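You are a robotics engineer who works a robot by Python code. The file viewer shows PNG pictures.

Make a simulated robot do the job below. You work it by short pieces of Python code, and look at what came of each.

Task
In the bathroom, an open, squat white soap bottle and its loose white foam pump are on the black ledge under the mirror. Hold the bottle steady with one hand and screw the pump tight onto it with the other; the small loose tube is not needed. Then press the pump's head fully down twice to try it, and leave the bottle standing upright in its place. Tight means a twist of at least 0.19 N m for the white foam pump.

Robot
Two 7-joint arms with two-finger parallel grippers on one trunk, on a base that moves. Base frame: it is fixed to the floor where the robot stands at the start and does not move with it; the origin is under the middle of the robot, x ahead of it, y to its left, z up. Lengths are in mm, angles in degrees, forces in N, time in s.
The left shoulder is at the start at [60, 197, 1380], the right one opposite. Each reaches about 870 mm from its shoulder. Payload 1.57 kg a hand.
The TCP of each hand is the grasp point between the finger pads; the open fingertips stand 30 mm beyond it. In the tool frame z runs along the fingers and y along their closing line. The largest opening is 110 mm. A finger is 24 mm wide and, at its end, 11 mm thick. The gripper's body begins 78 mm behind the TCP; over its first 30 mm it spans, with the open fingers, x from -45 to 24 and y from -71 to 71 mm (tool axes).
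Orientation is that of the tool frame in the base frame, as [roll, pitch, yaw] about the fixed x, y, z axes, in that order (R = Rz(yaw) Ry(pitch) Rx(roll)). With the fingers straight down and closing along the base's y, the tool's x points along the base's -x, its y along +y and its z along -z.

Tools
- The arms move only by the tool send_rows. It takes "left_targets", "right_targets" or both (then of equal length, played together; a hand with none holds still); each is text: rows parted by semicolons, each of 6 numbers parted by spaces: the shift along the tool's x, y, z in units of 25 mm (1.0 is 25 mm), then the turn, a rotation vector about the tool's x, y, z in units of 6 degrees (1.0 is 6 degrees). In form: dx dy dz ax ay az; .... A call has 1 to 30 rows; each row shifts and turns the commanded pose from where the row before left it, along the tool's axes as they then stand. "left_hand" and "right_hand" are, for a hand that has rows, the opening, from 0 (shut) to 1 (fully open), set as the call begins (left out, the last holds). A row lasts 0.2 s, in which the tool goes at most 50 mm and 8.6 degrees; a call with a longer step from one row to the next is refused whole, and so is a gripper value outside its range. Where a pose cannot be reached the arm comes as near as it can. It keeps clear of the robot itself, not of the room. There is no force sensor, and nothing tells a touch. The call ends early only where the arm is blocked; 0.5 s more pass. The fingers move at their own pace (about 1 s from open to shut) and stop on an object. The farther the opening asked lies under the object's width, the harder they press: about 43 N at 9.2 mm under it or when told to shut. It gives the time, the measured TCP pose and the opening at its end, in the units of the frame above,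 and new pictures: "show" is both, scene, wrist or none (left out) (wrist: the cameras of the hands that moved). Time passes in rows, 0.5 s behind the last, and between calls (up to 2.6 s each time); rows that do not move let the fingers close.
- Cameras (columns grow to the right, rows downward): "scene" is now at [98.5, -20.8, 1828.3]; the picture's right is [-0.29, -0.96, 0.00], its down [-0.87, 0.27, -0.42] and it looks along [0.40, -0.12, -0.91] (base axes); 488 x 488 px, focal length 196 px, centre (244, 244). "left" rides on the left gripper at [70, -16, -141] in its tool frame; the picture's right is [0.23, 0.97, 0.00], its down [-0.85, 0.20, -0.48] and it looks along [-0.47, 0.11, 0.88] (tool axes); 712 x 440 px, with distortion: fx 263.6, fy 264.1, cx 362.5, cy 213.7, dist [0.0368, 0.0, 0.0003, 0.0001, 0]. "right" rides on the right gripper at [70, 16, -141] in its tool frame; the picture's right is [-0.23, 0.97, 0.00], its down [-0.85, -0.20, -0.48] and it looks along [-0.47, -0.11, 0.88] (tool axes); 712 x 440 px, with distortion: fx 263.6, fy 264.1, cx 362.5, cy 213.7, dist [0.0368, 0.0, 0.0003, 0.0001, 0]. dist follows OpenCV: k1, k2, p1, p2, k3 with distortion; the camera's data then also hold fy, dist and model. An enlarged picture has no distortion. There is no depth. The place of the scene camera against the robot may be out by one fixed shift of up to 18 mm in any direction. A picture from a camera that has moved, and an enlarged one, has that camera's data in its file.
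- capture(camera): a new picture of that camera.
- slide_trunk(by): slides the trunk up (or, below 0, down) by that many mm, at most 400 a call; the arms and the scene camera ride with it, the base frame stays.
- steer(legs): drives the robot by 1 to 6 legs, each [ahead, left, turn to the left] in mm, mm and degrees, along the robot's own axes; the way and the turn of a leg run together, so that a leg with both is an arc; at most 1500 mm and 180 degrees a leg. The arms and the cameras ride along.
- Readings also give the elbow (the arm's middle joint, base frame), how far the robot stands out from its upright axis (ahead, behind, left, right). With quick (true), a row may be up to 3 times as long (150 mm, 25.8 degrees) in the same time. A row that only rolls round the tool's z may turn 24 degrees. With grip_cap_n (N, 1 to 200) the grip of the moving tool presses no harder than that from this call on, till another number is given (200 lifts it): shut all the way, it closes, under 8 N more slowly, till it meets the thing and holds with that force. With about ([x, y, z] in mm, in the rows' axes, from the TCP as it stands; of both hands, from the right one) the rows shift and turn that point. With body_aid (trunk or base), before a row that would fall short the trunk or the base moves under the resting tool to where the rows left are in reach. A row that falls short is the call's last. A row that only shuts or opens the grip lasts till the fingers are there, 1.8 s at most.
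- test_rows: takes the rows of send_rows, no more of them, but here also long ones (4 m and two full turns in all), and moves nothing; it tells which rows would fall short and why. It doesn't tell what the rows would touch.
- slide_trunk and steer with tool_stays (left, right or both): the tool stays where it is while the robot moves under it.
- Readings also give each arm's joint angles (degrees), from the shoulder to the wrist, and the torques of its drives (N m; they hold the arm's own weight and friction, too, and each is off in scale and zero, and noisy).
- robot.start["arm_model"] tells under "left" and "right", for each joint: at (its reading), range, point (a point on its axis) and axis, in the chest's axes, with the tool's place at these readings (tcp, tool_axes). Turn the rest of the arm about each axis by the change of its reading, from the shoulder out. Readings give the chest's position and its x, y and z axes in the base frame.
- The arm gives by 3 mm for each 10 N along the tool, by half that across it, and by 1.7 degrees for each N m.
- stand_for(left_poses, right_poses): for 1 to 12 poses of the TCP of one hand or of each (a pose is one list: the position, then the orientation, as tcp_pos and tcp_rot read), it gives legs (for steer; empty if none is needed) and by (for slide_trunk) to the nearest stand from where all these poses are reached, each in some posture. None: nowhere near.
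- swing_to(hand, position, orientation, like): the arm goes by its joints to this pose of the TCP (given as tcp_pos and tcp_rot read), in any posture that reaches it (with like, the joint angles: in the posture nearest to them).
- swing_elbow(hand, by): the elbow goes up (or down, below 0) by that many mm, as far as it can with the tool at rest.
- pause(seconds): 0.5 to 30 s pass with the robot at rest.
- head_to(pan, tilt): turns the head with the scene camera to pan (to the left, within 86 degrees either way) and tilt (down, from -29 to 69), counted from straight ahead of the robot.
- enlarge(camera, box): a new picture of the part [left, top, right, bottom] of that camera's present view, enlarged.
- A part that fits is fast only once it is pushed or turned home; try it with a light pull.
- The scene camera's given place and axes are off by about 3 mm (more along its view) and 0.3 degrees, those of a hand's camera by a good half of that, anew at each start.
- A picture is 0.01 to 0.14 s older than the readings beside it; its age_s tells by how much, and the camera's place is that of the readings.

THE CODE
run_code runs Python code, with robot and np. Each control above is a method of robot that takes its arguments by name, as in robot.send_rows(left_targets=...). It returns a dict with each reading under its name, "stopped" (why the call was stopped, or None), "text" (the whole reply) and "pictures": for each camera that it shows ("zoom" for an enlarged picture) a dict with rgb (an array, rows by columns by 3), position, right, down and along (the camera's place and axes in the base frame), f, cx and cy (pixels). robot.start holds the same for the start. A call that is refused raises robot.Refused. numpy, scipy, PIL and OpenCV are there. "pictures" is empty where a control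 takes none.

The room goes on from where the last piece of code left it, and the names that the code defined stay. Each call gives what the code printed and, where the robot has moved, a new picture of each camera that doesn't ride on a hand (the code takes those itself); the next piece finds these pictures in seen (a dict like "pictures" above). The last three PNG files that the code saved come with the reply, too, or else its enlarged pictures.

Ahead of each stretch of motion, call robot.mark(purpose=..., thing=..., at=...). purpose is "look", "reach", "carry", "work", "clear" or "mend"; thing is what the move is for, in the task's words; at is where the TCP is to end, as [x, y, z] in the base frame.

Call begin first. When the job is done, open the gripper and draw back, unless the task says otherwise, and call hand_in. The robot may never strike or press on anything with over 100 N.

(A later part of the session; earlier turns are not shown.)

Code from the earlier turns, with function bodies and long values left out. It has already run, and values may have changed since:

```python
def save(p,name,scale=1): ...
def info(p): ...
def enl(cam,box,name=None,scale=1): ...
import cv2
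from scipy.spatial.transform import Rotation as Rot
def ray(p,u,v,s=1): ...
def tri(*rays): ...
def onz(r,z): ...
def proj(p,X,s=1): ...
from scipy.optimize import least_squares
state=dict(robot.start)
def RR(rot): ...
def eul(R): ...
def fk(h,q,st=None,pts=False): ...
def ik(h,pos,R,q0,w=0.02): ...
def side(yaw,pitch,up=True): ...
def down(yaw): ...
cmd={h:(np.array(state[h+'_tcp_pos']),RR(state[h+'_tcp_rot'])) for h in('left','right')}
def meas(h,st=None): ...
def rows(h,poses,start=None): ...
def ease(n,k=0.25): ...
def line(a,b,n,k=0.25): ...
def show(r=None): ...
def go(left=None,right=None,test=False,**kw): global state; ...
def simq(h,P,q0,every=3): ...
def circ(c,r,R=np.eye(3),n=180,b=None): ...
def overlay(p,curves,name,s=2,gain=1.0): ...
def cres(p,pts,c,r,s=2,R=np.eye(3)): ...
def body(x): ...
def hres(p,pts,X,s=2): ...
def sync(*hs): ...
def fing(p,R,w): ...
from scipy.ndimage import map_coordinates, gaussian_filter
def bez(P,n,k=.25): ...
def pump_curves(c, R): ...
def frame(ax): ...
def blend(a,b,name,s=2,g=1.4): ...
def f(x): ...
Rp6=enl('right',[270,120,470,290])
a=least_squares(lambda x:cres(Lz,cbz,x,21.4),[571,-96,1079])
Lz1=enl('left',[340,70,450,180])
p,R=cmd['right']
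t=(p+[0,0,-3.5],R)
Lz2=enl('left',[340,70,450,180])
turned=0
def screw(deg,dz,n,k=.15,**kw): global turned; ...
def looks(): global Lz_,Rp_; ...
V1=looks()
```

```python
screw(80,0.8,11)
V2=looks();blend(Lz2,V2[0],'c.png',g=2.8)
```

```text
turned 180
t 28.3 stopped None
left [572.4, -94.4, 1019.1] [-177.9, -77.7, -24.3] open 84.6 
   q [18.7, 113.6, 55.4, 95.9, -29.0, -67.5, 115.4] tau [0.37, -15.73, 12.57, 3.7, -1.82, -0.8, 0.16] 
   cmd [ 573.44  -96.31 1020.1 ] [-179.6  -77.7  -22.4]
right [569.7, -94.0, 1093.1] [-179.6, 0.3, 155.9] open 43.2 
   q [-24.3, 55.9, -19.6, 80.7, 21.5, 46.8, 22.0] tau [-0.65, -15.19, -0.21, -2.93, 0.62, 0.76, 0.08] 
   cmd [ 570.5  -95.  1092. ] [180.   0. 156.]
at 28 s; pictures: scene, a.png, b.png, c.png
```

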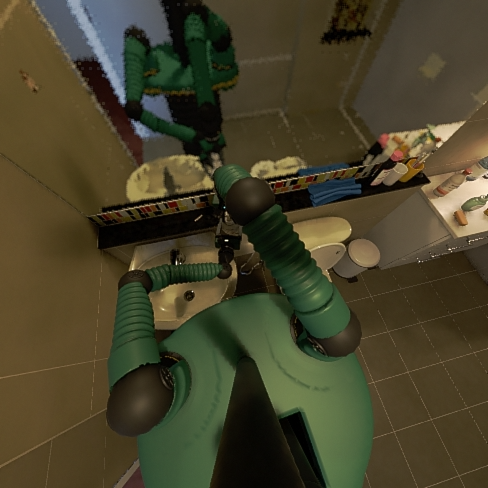

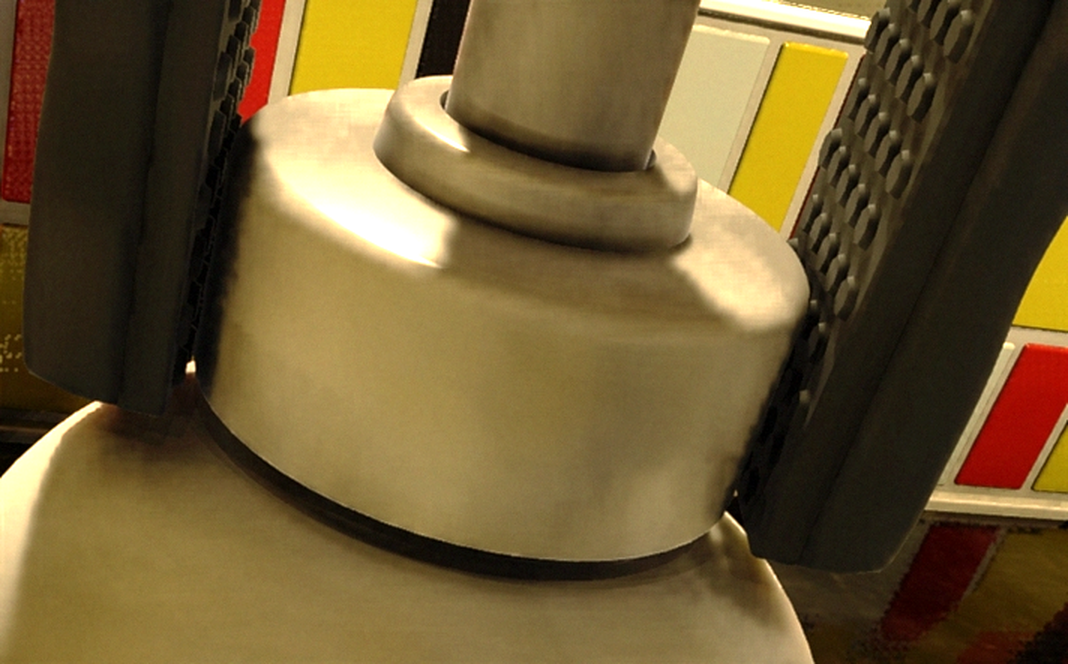

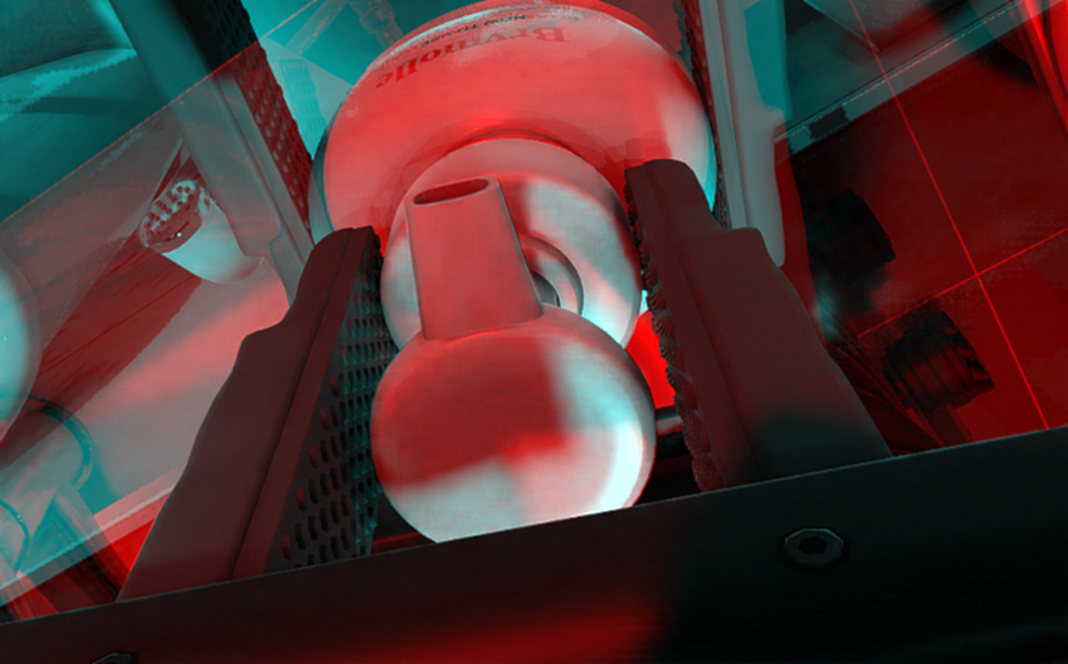

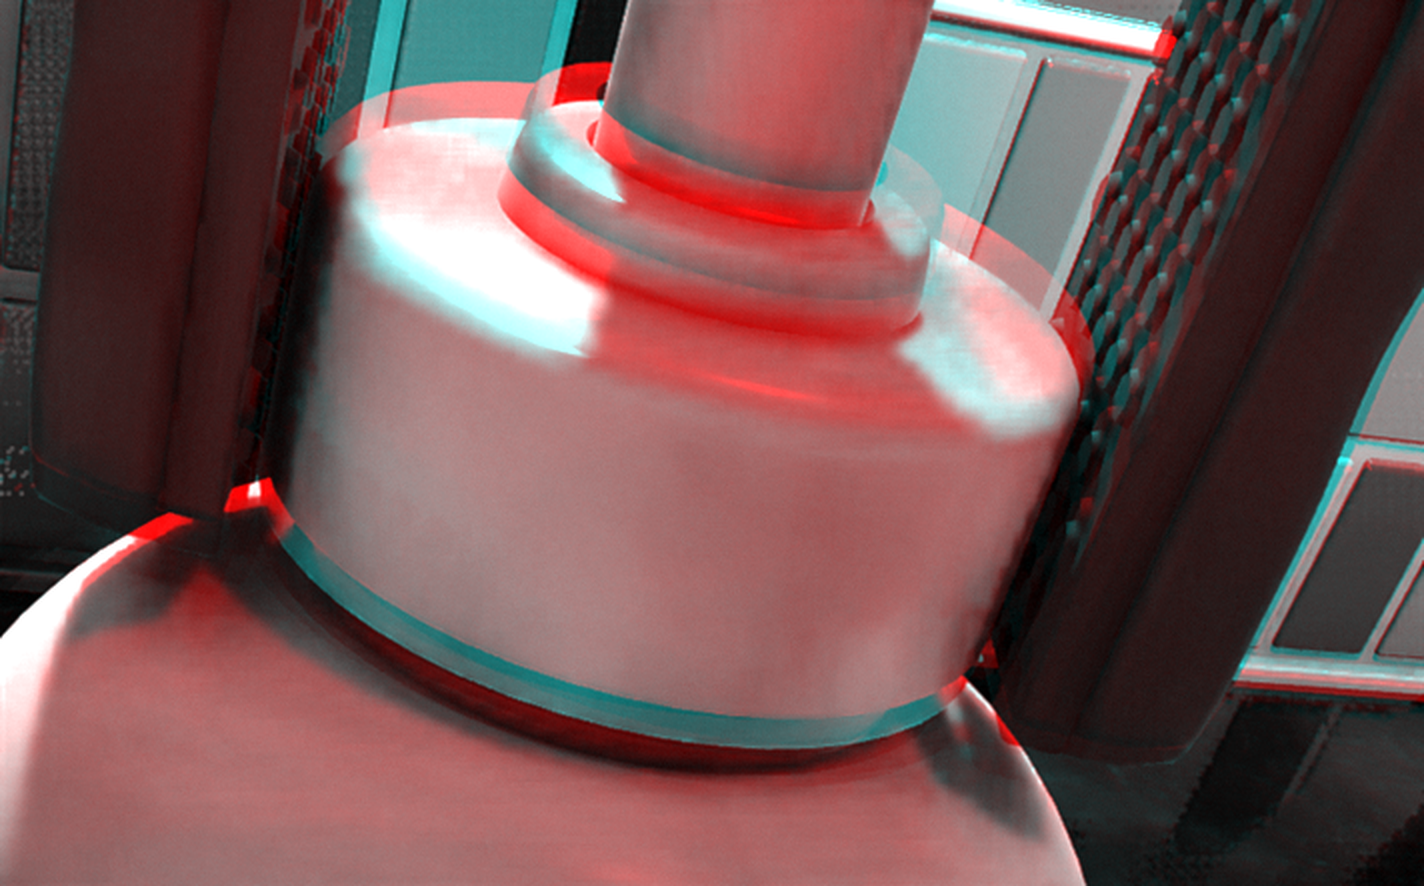

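```python
def spout_shift(P,ref=None):
    ref=ref or Rp6
    def g(p):
        a=np.log(p['rgb'].astype(np.float32).mean(2)+8);a=gaussian_filter(a,1.0);return np.hypot(*np.gradient(a)).astype(np.float32)
    A,B=g(ref),g(P);T=A[113:145,268:338];m=cv2.matchTemplate(B[90:180,190:420],T,cv2.TM_CCOEFF_NORMED);_,v,_,l=cv2.minMaxLoc(m)
    return l[0]+190-268,l[1]+90-113,round(v,2)
print(spout_shift(V1[1]),spout_shift(V2[1]))
screw(40,0.35,6)
V3=looks();print(spout_shift(V3[1]))
```

```text
(-1, 1, 0.7) (0, -1, 0.69)
turned 220
t 29.8 stopped None
left [573.6, -94.1, 1019.8] [-178.6, -77.9, -23.4] open 84.6 
   q [18.7, 113.6, 55.5, 95.8, -29.2, -67.4, 115.7] tau [-0.33, -14.9, 12.02, 3.74, -1.92, -0.79, 0.11] 
   cmd [ 573.44  -96.31 1020.1 ] [-179.6  -77.7  -22.4]
right [569.8, -93.9, 1092.6] [-180.0, 0.3, 116.0] open 43.2 
   q [-28.9, 57.7, -27.2, 80.7, 30.6, 48.8, 56.3] tau [-1.14, -15.85, -1.66, -3.1, 0.49, 0.11, 0.08] 
   cmd [ 570.5   -95.   1091.65] [180.   0. 116.]
(-1, -5, 0.63)
at 30 s; pictures: scene, a.png, b.png
```

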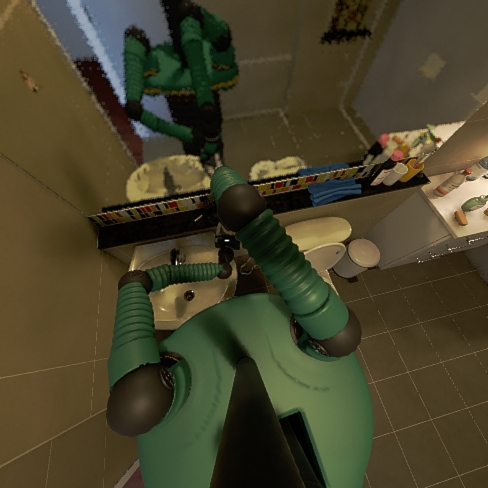

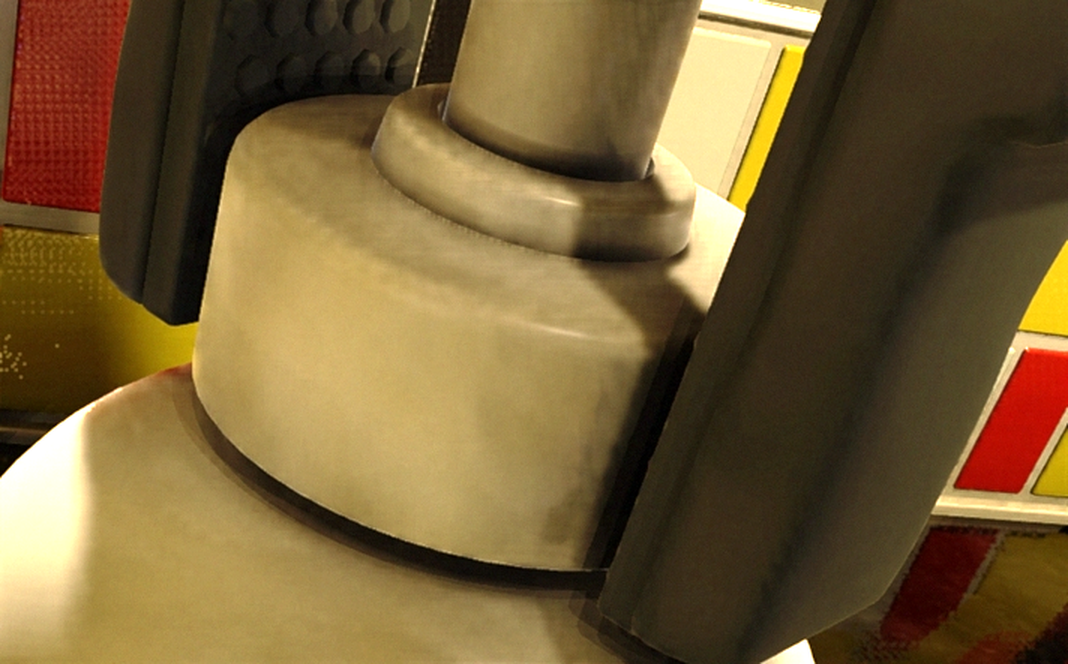

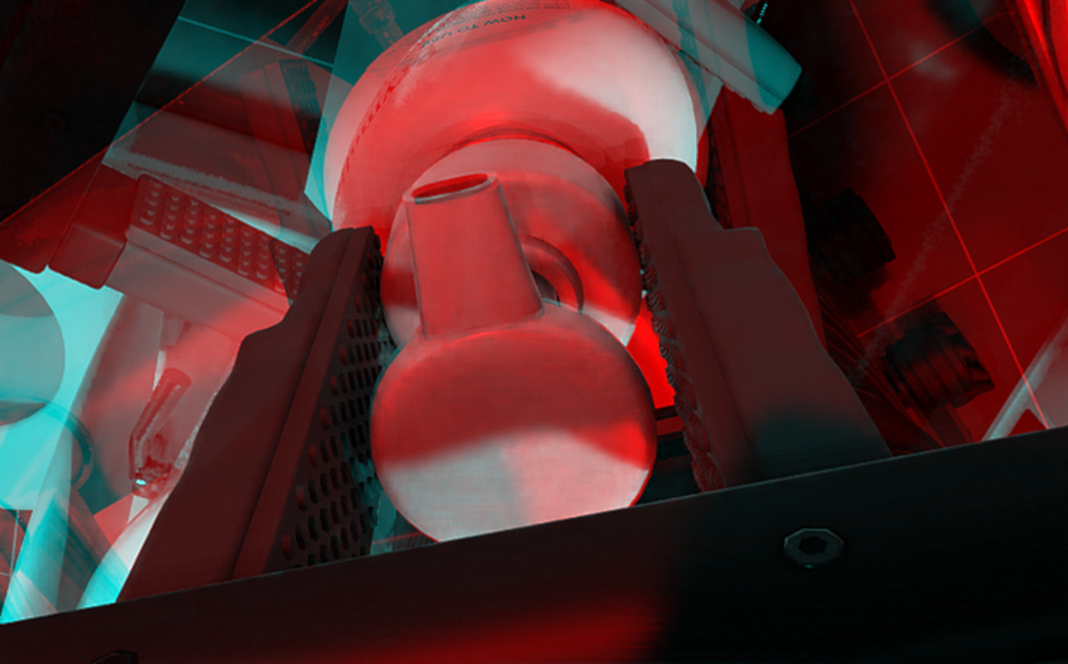

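```python
for i in range(3):
    r=screw(40,0.45,6)
    V=looks();sh=spout_shift(V[1]);print(sh)
    if r['stopped'] or r['right_joint torques'][6]>0.2 or abs(sh[0])>5 or sh[2]<0.4 or r['right_joint angles'][6]>135: break
```

```text
turned 260
t 31.5 stopped None
left [574.6, -94.2, 1020.2] [-179.9, -77.6, -22.0] open 84.6 
   q [18.7, 113.7, 55.6, 95.7, -29.0, -67.2, 115.8] tau [0.06, -14.18, 11.19, 4.53, -1.76, -0.91, -0.01] 
   cmd [ 573.44  -96.31 1020.1 ] [-179.6  -77.7  -22.4]
right [570.4, -93.6, 1092.9] [180.0, -0.1, 75.9] open 43.2 
   q [-28.3, 57.7, -26.6, 80.6, 30.4, 48.7, 96.3] tau [-0.28, -15.61, -2.32, -3.88, 0.02, -0.05, 0.06] 
   cmd [ 570.5  -95.  1091.2] [180.   0.  76.]
(-2, -6, 0.59)
turned 300
t 33.1 stopped None
left [573.9, -95.3, 1018.9] [179.7, -77.7, -21.7] open 84.6 
   q [18.8, 113.6, 55.6, 95.9, -29.0, -67.2, 115.8] tau [-0.38, -15.5, 11.95, 4.55, -2.01, -0.8, -0.08] 
   cmd [ 573.44  -96.31 1020.1 ] [-179.6  -77.7  -22.4]
right [571.4, -93.1, 1093.2] [180.0, -0.1, 35.8] open 43.2 
   q [-29.6, 58.1, -28.6, 80.7, 32.4, 49.1, 135.4] tau [-0.87, -15.3, -2.05, -3.71, 0.39, 0.11, 0.1] 
   cmd [ 570.5   -95.   1090.75] [180.   0.  36.]
(-2, -5, 0.6)
at 33 s; pictures: scene, a.png, b.png
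```

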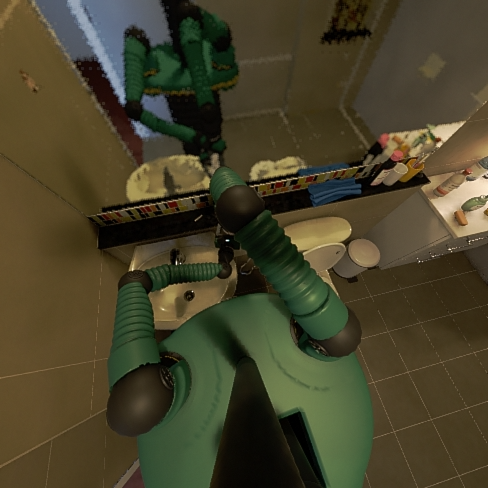

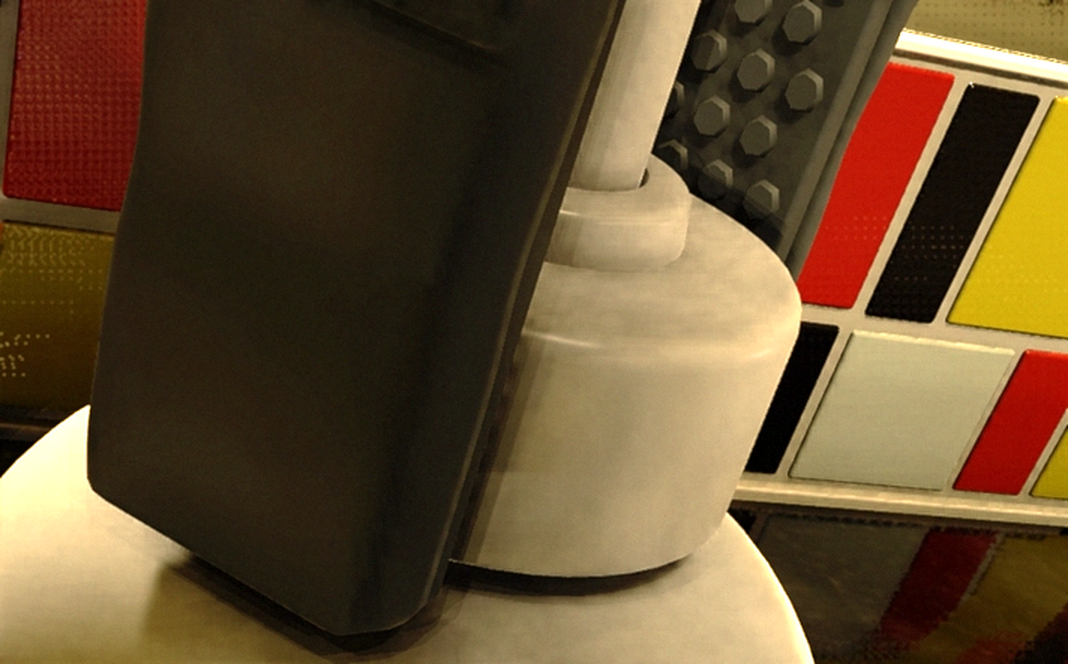

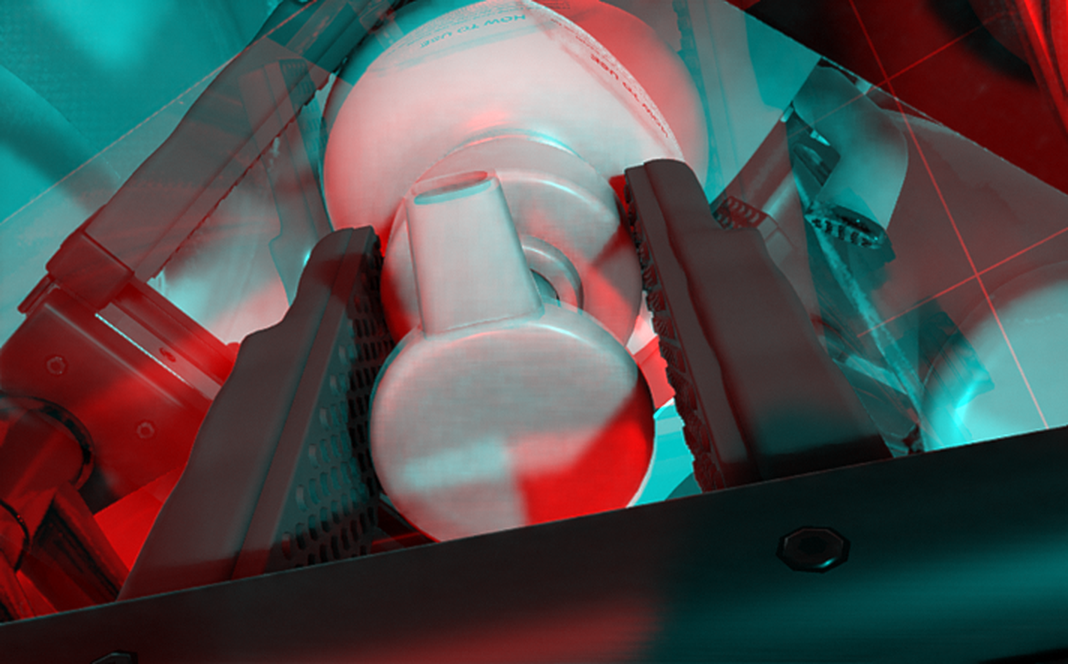

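```python
print([l for l in state['text'].split('\n') if 'allow' in l])
r=screw(32,0.3,5)
V=looks();print(spout_shift(V[1]));print([l for l in state['text'].split('\n') if 'allow' in l])
```

```text
["right joints allow a turn about the tool's z of: [0.0, -360.0]"]
turned 332
t 34.4 stopped None
left [573.8, -95.4, 1019.0] [-180.0, -77.8, -22.1] open 84.6 
   q [18.7, 113.8, 55.5, 95.6, -29.3, -67.2, 115.9] tau [-0.81, -15.59, 12.13, 3.82, -2.03, -0.86, -0.03] 
   cmd [ 573.44  -96.31 1020.1 ] [-179.6  -77.7  -22.4]
right [571.2, -93.1, 1092.9] [179.9, -0.3, 4.0] open 43.2 
   q [-28.7, 57.8, -26.8, 80.8, 30.4, 48.2, 168.3] tau [-0.35, -15.89, -1.27, -3.34, 0.42, 0.06, 0.11] 
   cmd [ 570.5   -95.   1090.45] [180.   0.   4.]
(-2, -6, 0.81)
["right joints allow a turn about the tool's z of: [0.0, -360.0]"]
at 34 s; pictures: scene, a.png, b.png
```

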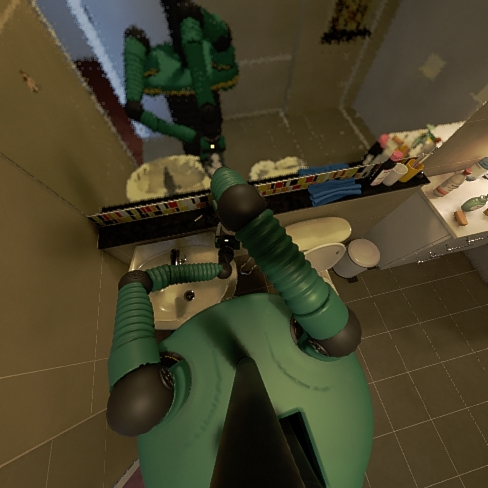

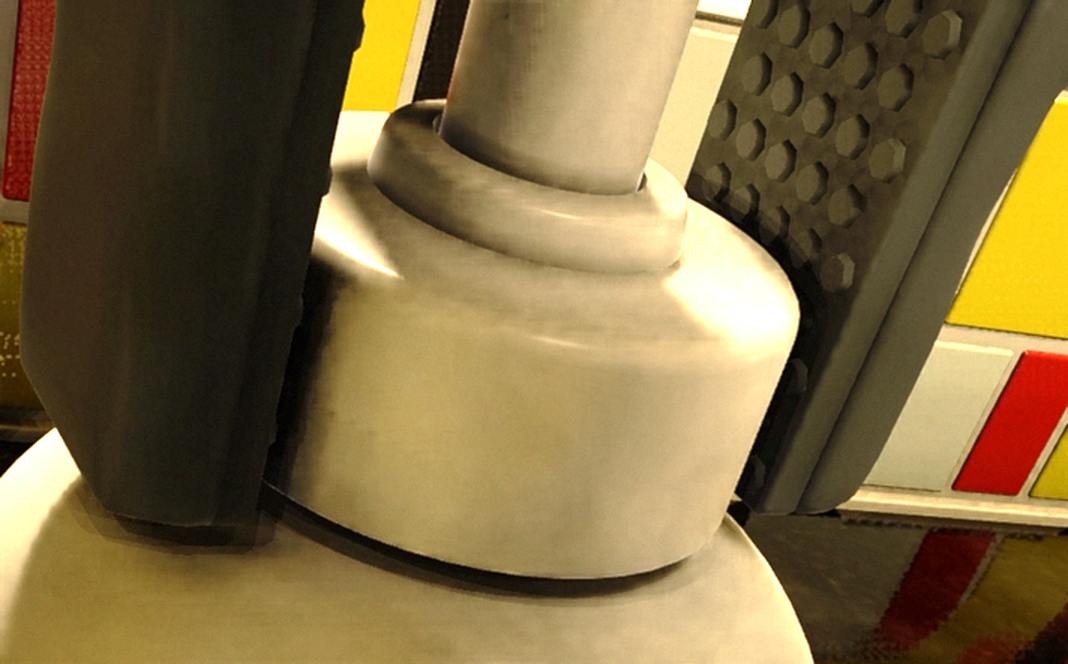

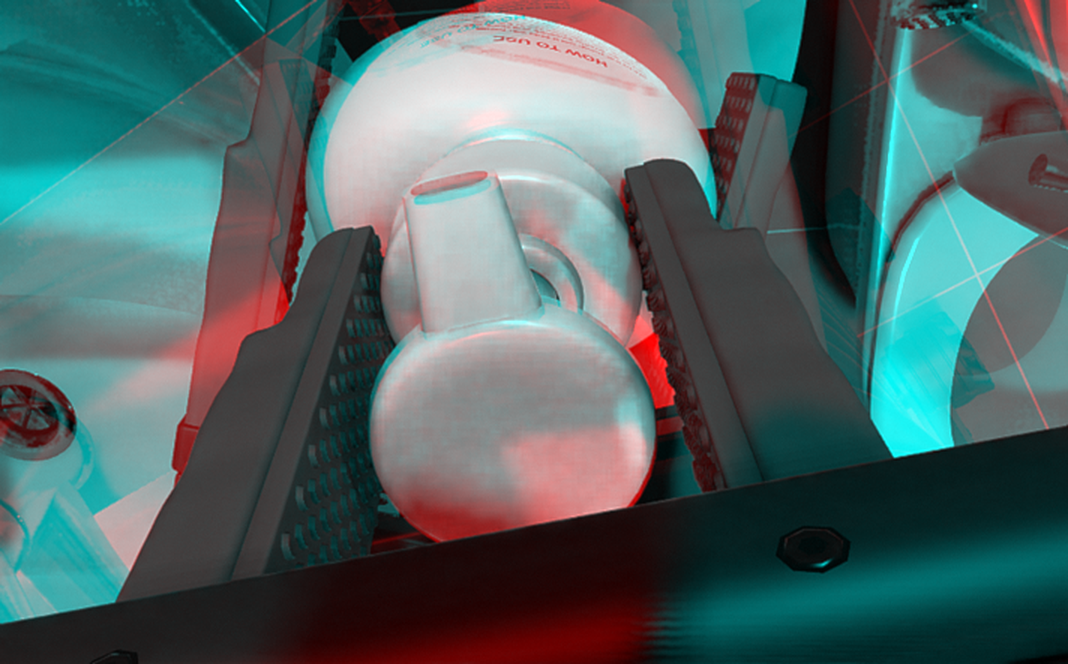

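```python
p,R=cmd['right'];p2=p+[0.3,0.5,4.0]
P=[(p,R),(p2,R@Rot.from_euler('z',-6,degrees=True).as_matrix())]+[(p2,R@Rot.from_euler('z',-6-184*s,degrees=True).as_matrix()) for s in ease(10,.2)]
print(rows('right',P))
robot.mark(purpose='work',thing='foam pump collar, new grip to screw on',at=p2.round(1).tolist())
r=go(None,P,right_hand=0.8);show()
Lw=enl('left',[290,0,510,200]);overlay(Lw,[],'a.png',gain=2.5)
Rw_=enl('right',[270,120,470,290]);overlay(Rw_,[],'b.png',gain=1.5)
```

```text
('0.0000 0.0000 0.0000 0.0000 0.0000 0.0000; 0.0134 -0.0191 -0.1600 0.0000 0.0000 -1.0000; 0.0000 0.0000 0.0000 0.0000 0.0000 -1.3394; 0.0000 0.0000 0.0000 0.0000 0.0000 -2.9096; 0.0000 0.0000 0.0000 0.0000 0.0000 -3.6948; 0.0000 0.0000 0.0000 0.0000 0.0000 -3.6948; 0.0000 0.0000 0.0000 0.0000 0.0000 -3.6948; 0.0000 0.0000 0.0000 0.0000 0.0000 -3.6948; 0.0000 0.0000 0.0000 0.0000 0.0000 -3.6948; 0.0000 0.0000 0.0000 0.0000 0.0000 -3.6948; 0.0000 0.0000 0.0000 0.0000 0.0000 -2.9096; 0.0000 0.0000 0.0000 0.0000 0.0000 -1.3394', [np.float64(4.0422765862815435), np.float64(22.168674698795225)])
t 37.7 stopped None
left [575.4, -94.9, 1019.9] [-179.8, -77.9, -22.1] open 84.6 
   q [18.7, 113.7, 55.6, 95.7, -29.1, -67.3, 115.8] tau [0.02, -13.13, 9.5, 3.39, -1.21, -0.64, -0.04] 
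   cmd [ 573.44  -96.31 1020.1 ] [-179.6  -77.7  -22.4]
right [570.5, -92.0, 1094.5] [179.7, 0.1, -165.6] open 88.1 
   q [-2.7, 55.0, 13.9, 80.8, -15.7, 45.7, 7.3] tau [-0.11, -18.18, 1.41, -4.33, 0.09, -0.07, 0.05] 
   cmd [ 570.8   -94.5  1094.45] [-180.    0. -166.]
at 38 s; pictures: scene, a.png, b.png
```

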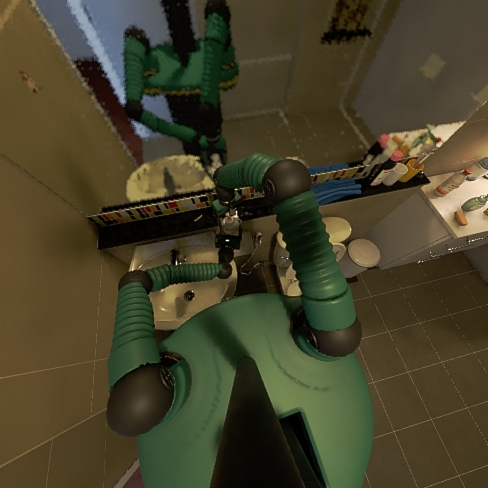

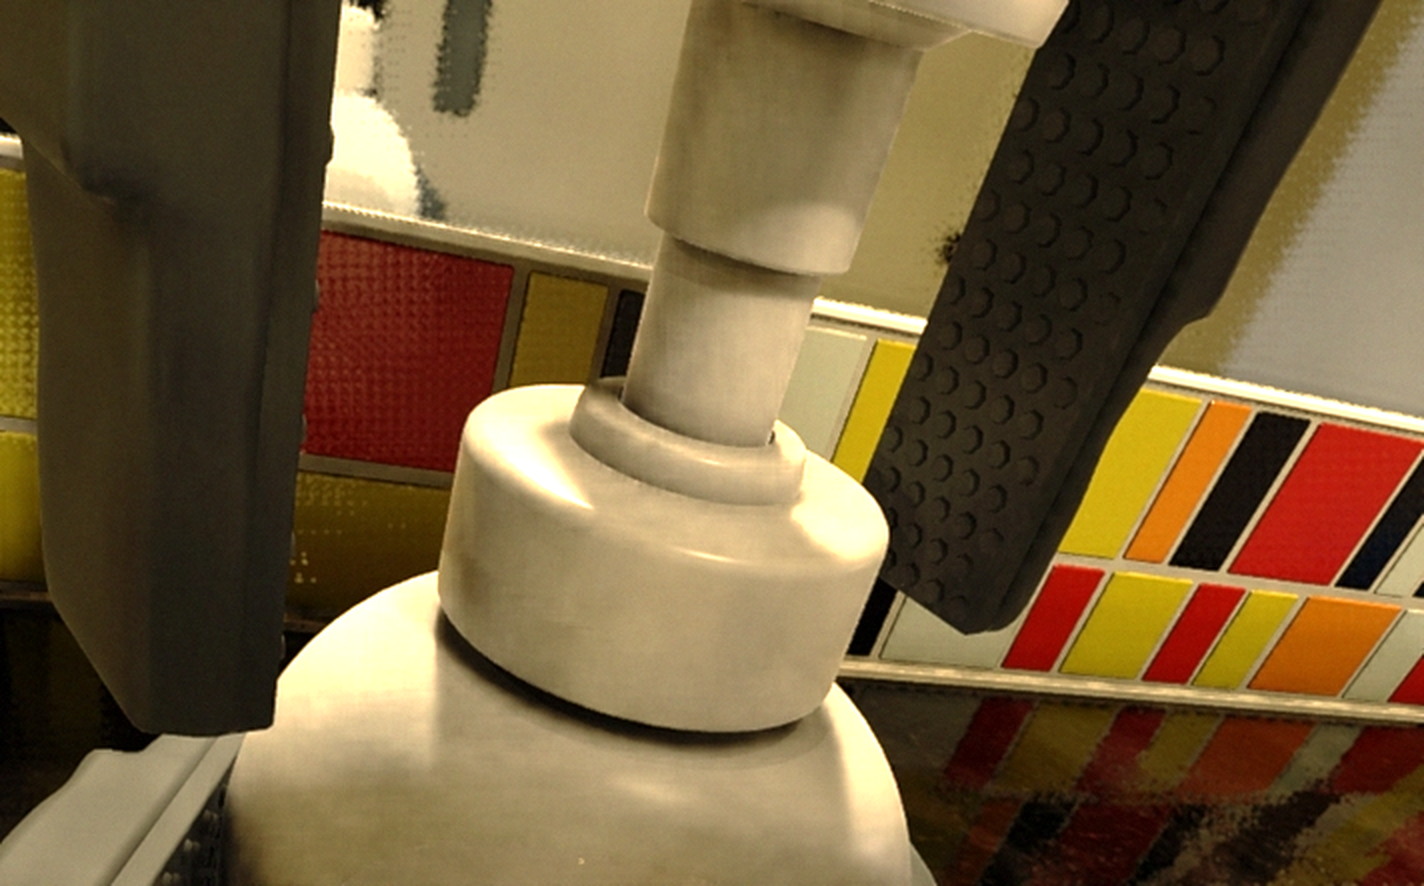

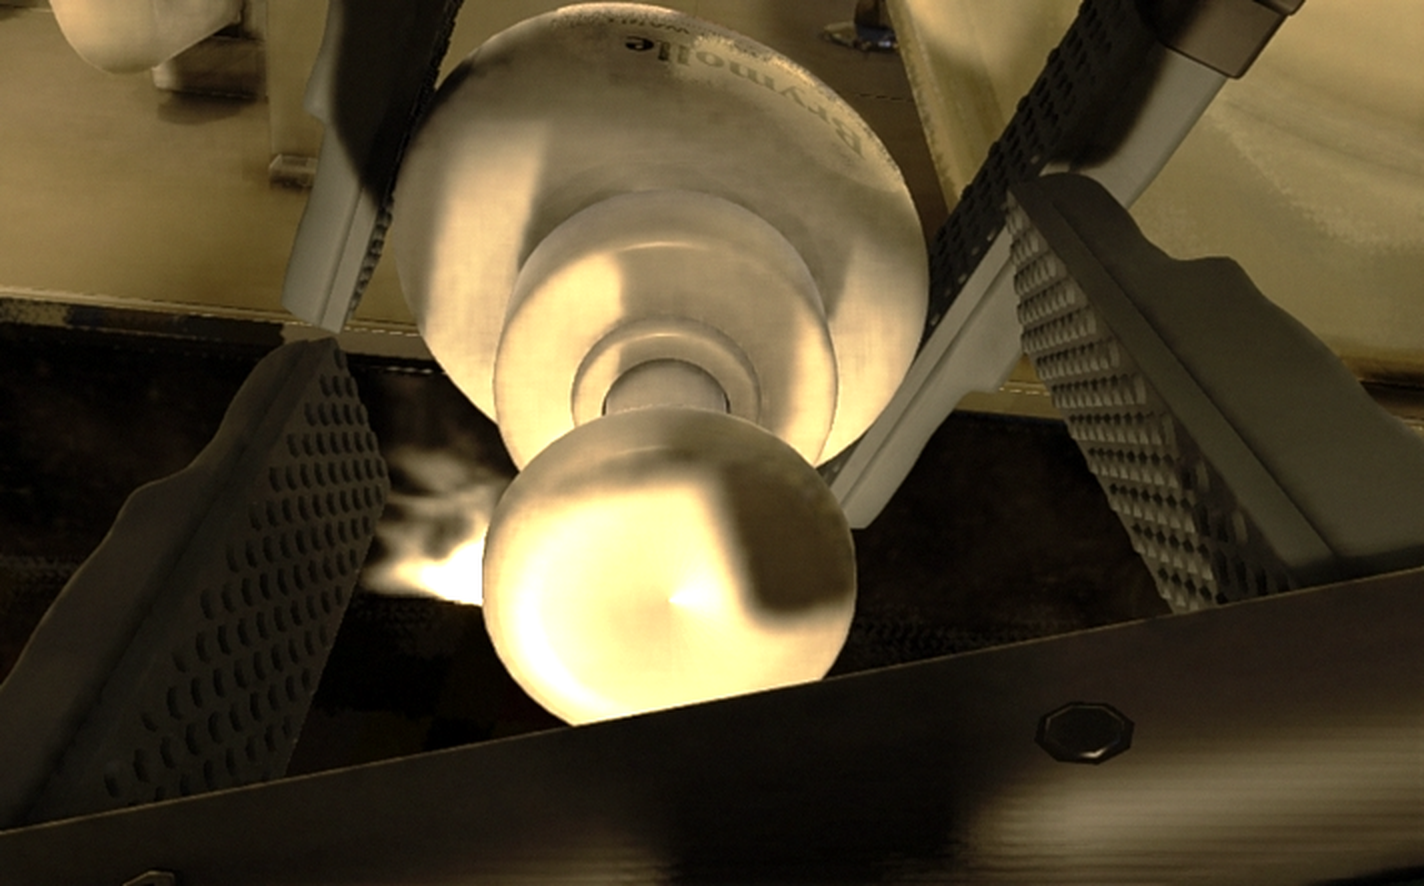

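```python
pR,RR_=meas('right')
cbl=[(440,600),(460,636),(520,678),(600,712),(700,731),(780,725),(820,706)]
cbr=[(665,190),(590,206),(530,255),(740,206),(800,260)];ctr=[(494,385),(836,385),(505,440),(827,445)]
s=least_squares(lambda x:np.r_[cres(Lw,cbl,x,21.4),cres(Rw_,cbr,x,21.5),cres(Rw_,ctr,x+[0,0,15.5],21.5)],[570,-95,1063]);print(s.x,s.fun)
print('in tool',RR_.T@(s.x-pR),' (gripped it read 0.6 1.19 29.3)')
```

```text
[ 570.53  -93.22 1064.9 ] [-6.91 -0.77 -0.54  0.81  1.31  2.1   4.97 -3.12 -2.74 -2.05 -0.9  -1.66 -6.04 -1.66 -5.66  1.9 ]
in tool [ 0.33 -1.35 29.6 ]  (gripped it read 0.6 1.19 29.3)
at 38 s; pictures: none, as the robot has not moved
```

```python
p,R=cmd['right'];t=(p+R@[-0.3,-2.2,-0.4],R)
r=go(None,[t]*5,right_hand=0.0,grip_cap_n=14);show()
Rq0=enl('right',[270,120,470,290])
r=screw(36,0.8,6)
Lq1=enl('left',[290,0,560,200]);overlay(Lq1,[],'a.png',gain=2.5)
Rq1=enl('right',[270,120,470,290]);blend(Rq0,Rq1,'b.png')
```

```text
t 39.5 stopped None
left [575.3, -94.9, 1019.9] [-179.8, -77.9, -22.1] open 84.6 
   q [18.7, 113.7, 55.6, 95.7, -29.1, -67.3, 115.8] tau [0.0, -13.58, 9.28, 3.15, -1.2, -0.61, -0.01] 
   cmd [ 573.44  -96.31 1020.1 ] [-179.6  -77.7  -22.4]
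right [571.4, -95.6, 1094.9] [179.9, 0.0, -165.9] open 61.9 
   q [-1.4, 55.4, 15.5, 80.4, -17.6, 46.3, 8.5] tau [-0.34, -17.45, 1.58, -4.46, -0.09, -0.08, 0.05] 
   cmd [ 571.62  -96.56 1094.85] [-180.    0. -166.]
turned 368
t 42.0 stopped None
left [572.5, -96.4, 1020.8] [-178.0, -77.8, -24.0] open 84.6 
   q [18.6, 113.7, 55.5, 95.7, -29.1, -67.4, 115.5] tau [1.47, -14.31, 10.29, 2.14, -1.31, -1.28, 0.16] 
   cmd [ 573.44  -96.31 1020.1 ] [-179.6  -77.7  -22.4]
right [570.9, -95.0, 1094.9] [-179.9, -0.1, 158.1] open 42.9 
   q [-7.0, 54.6, 6.9, 80.4, -8.2, 45.4, 38.6] tau [0.24, -16.8, 0.1, -3.1, 0.02, 0.48, 0.05] 
   cmd [ 571.62  -96.56 1094.05] [-180.    0.  158.]
at 42 s; pictures: scene, a.png, b.png
```

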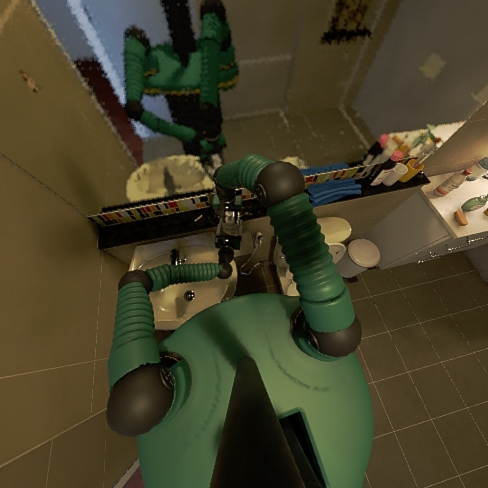

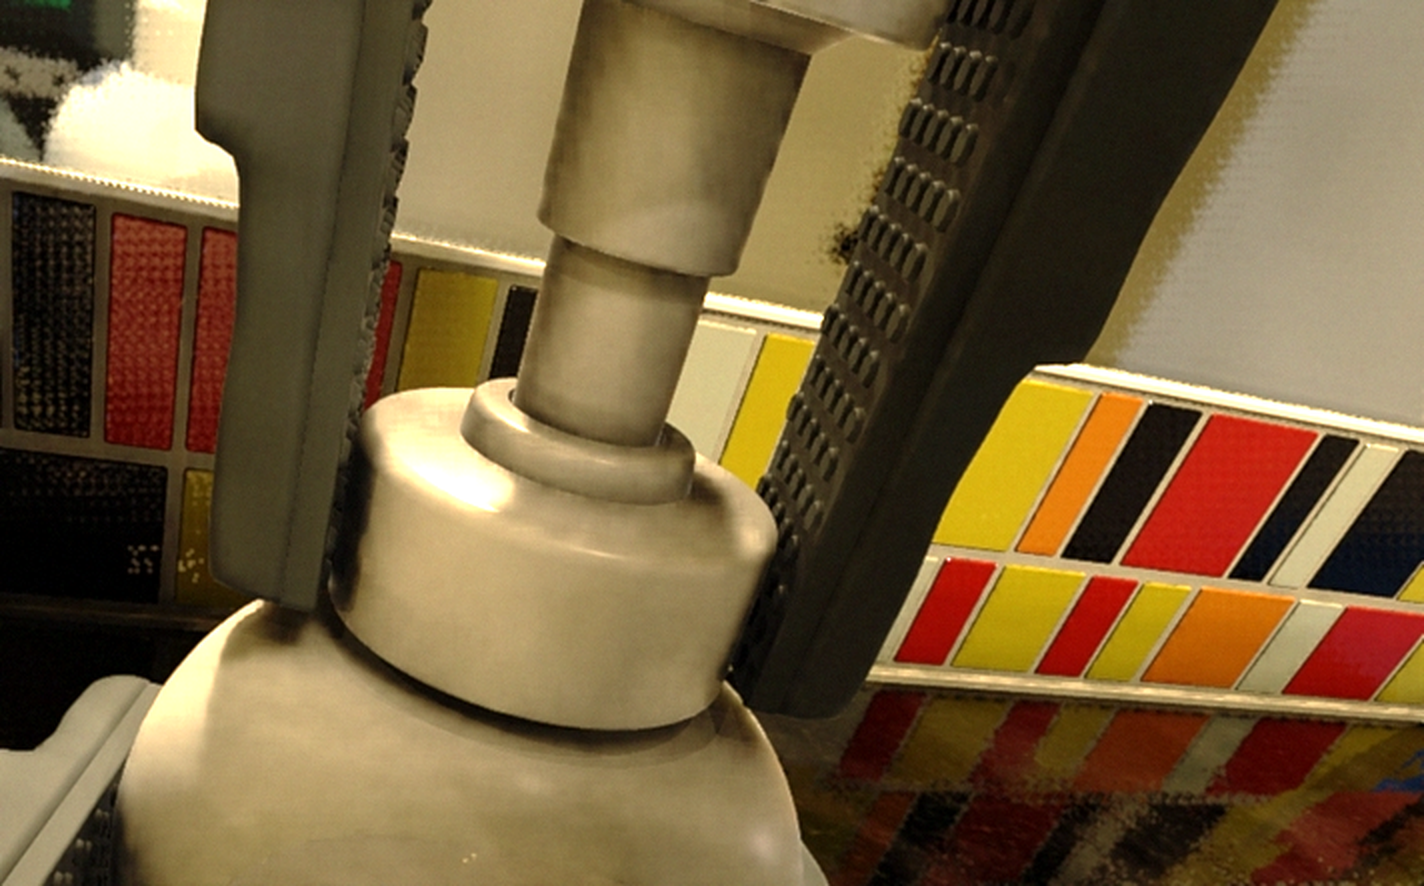

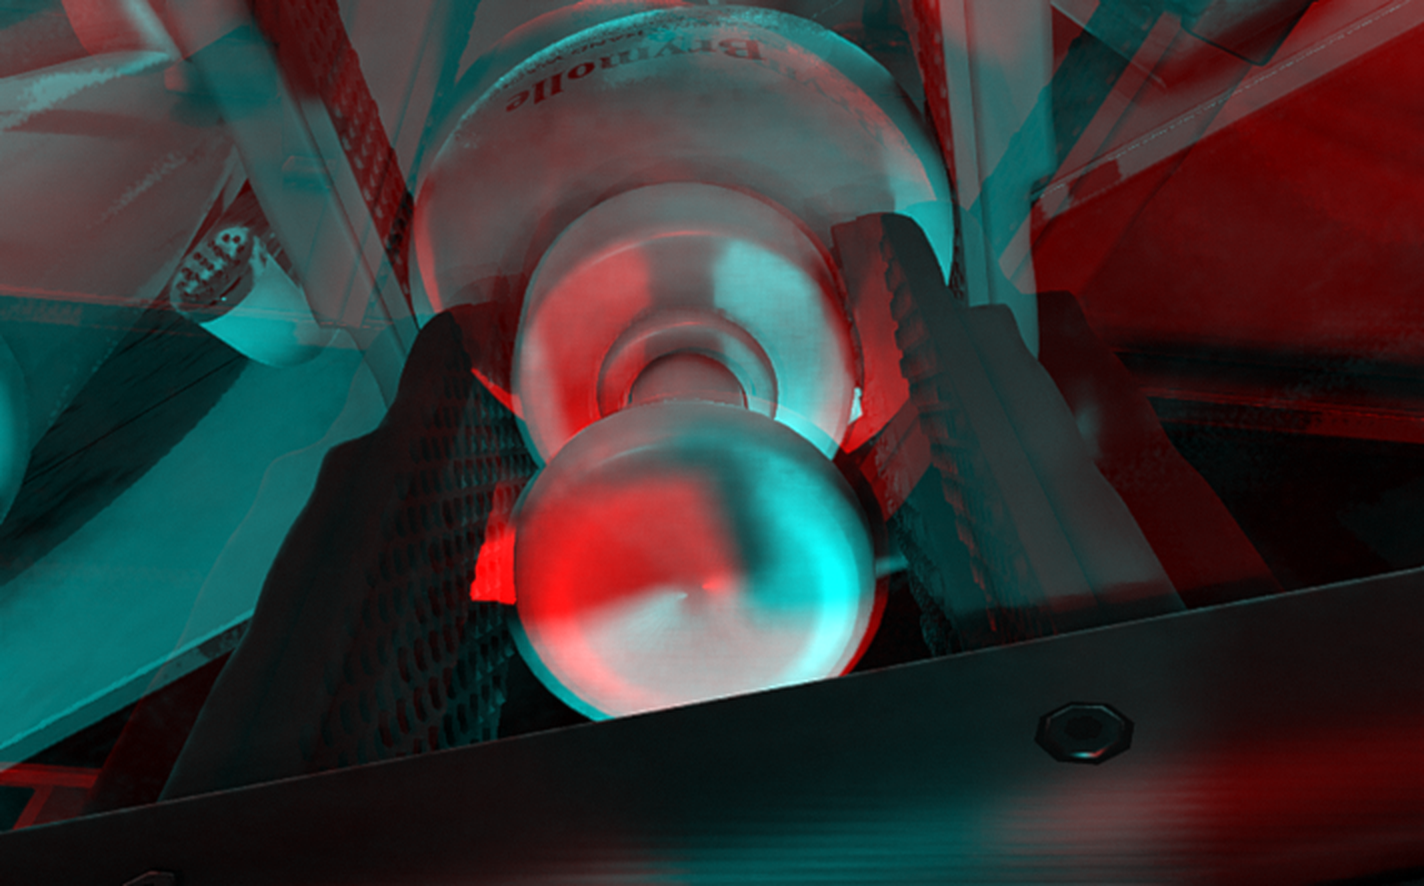

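```python
S7=enl('scene',[210,192,252,234]);overlay(S7,[],'a.png',gain=1.8)
Lm=enl('left',[250,0,560,110]);overlay(Lm,[],'b.png',gain=2)
```

```text
at 42 s; pictures: a.png, b.png
```

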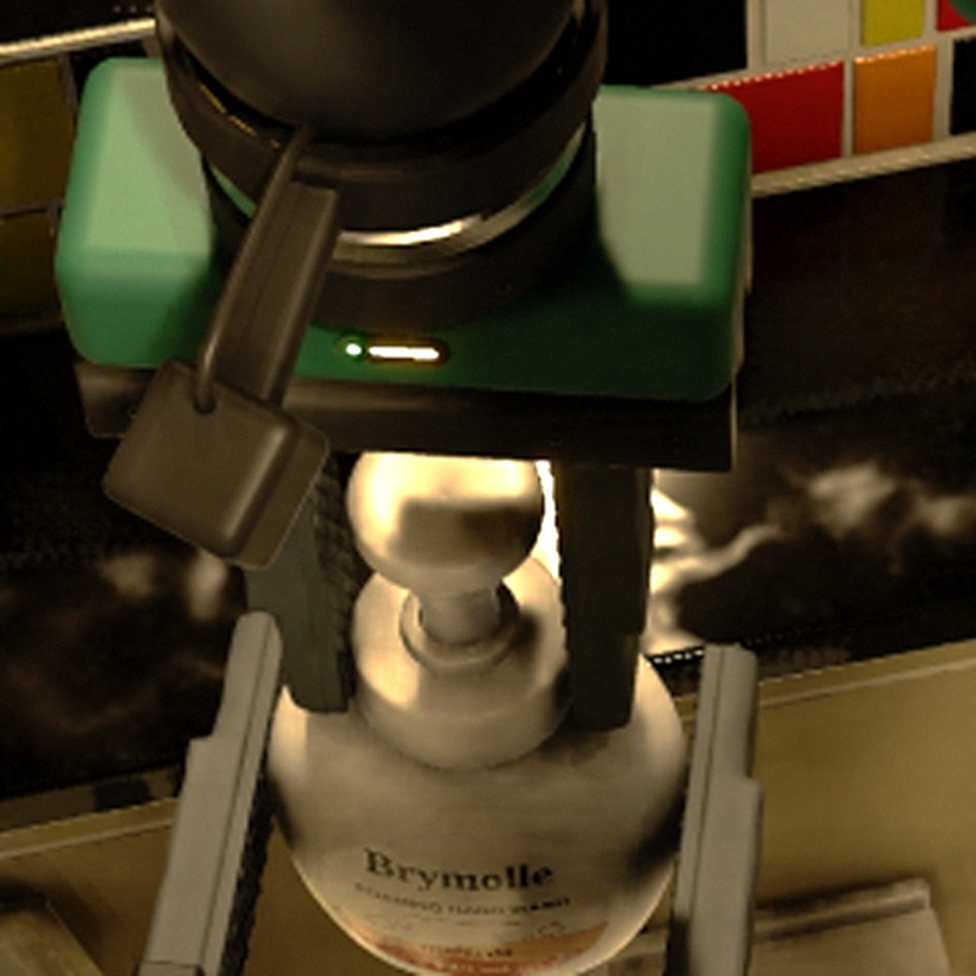

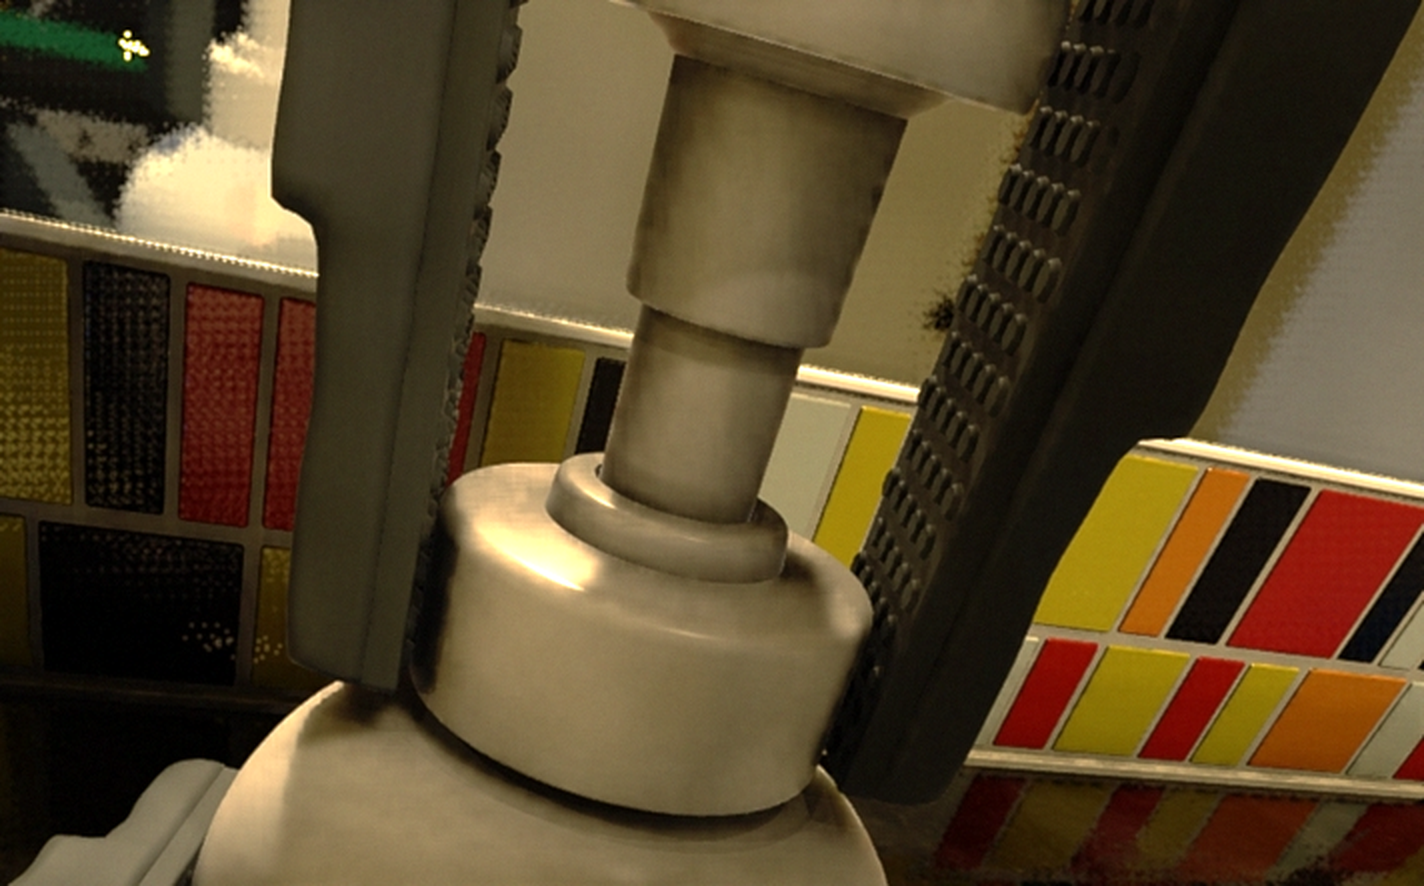

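```python
hist=[]
for i in range(5):
    r=screw(17,0.18,2,k=0)
    hist.append((turned,enl('left',[290,0,560,200]),enl('right',[270,120,470,290])))
    if r['stopped'] or r['right_joint torques'][6]>0.2: break
overlay(hist[-1][1],[],'a.png',gain=2.5);overlay(hist[-1][2],[],'b.png',gain=1.5)
```

```text
turned 385
t 42.9 stopped None
left [573.0, -96.0, 1020.9] [-177.1, -77.8, -24.9] open 84.6 
   q [18.6, 113.7, 55.4, 95.6, -29.1, -67.5, 115.5] tau [0.44, -14.5, 11.21, 2.8, -1.29, -1.08, 0.18] 
   cmd [ 573.44  -96.31 1020.1 ] [-179.6  -77.7  -22.4]
right [571.1, -94.7, 1094.8] [-179.9, -0.1, 141.1] open 42.9 
   q [-9.6, 54.4, 3.0, 80.4, -3.5, 45.2, 52.7] tau [0.82, -16.35, 0.19, -3.6, 0.05, 0.2, -0.03] 
   cmd [ 571.62  -96.56 1093.87] [-180.    0.  141.]
turned 402
t 43.8 stopped None
left [573.8, -95.8, 1019.8] [-177.3, -77.9, -24.6] open 84.6 
   q [18.5, 113.7, 55.5, 95.5, -29.1, -67.4, 115.5] tau [1.41, -14.85, 10.98, 3.21, -1.29, -1.2, 0.13] 
   cmd [ 573.44  -96.31 1020.1 ] [-179.6  -77.7  -22.4]
right [570.8, -95.2, 1094.5] [179.9, 0.0, 123.8] open 42.9 
   q [-12.1, 54.3, -1.1, 80.6, 1.2, 44.8, 66.8] tau [0.84, -16.74, -0.83, -4.17, -0.26, 0.0, 0.0] 
   cmd [ 571.62  -96.56 1093.69] [-180.    0.  124.]
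turned 419
t 44.6 stopped None
left [574.0, -95.8, 1019.9] [-178.4, -77.7, -23.5] open 84.6 
   q [18.5, 113.7, 55.6, 95.5, -29.0, -67.3, 115.6] tau [1.73, -14.44, 10.57, 3.45, -1.41, -1.15, 0.14] 
   cmd [ 573.44  -96.31 1020.1 ] [-179.6  -77.7  -22.4]
right [571.4, -95.1, 1094.4] [-179.9, -0.1, 107.2] open 42.9 
   q [-14.5, 54.7, -4.9, 80.0, 5.8, 45.6, 80.5] tau [0.97, -16.67, -1.9, -4.12, -0.42, -0.19, 0.09] 
   cmd [ 571.62  -96.56 1093.51] [-180.    0.  107.]
turned 436
t 45.3 stopped None
left [574.0, -95.6, 1020.1] [-178.3, -77.7, -23.7] open 84.6 
   q [18.7, 113.5, 55.4, 95.6, -29.1, -67.0, 115.7] tau [1.71, -14.35, 10.01, 2.93, -1.36, -1.24, 0.12] 
   cmd [ 573.44  -96.31 1020.1 ] [-179.6  -77.7  -22.4]
right [572.5, -94.7, 1093.0] [-179.6, -0.2, 90.3] open 42.9 
   q [-17.0, 55.1, -8.9, 79.6, 10.3, 46.2, 94.4] tau [1.23, -17.51, -2.19, -3.97, -0.19, -0.33, 0.23] 
   cmd [ 571.62  -96.56 1093.33] [180.   0.  90.]
at 45 s; pictures: scene, a.png, b.png
```

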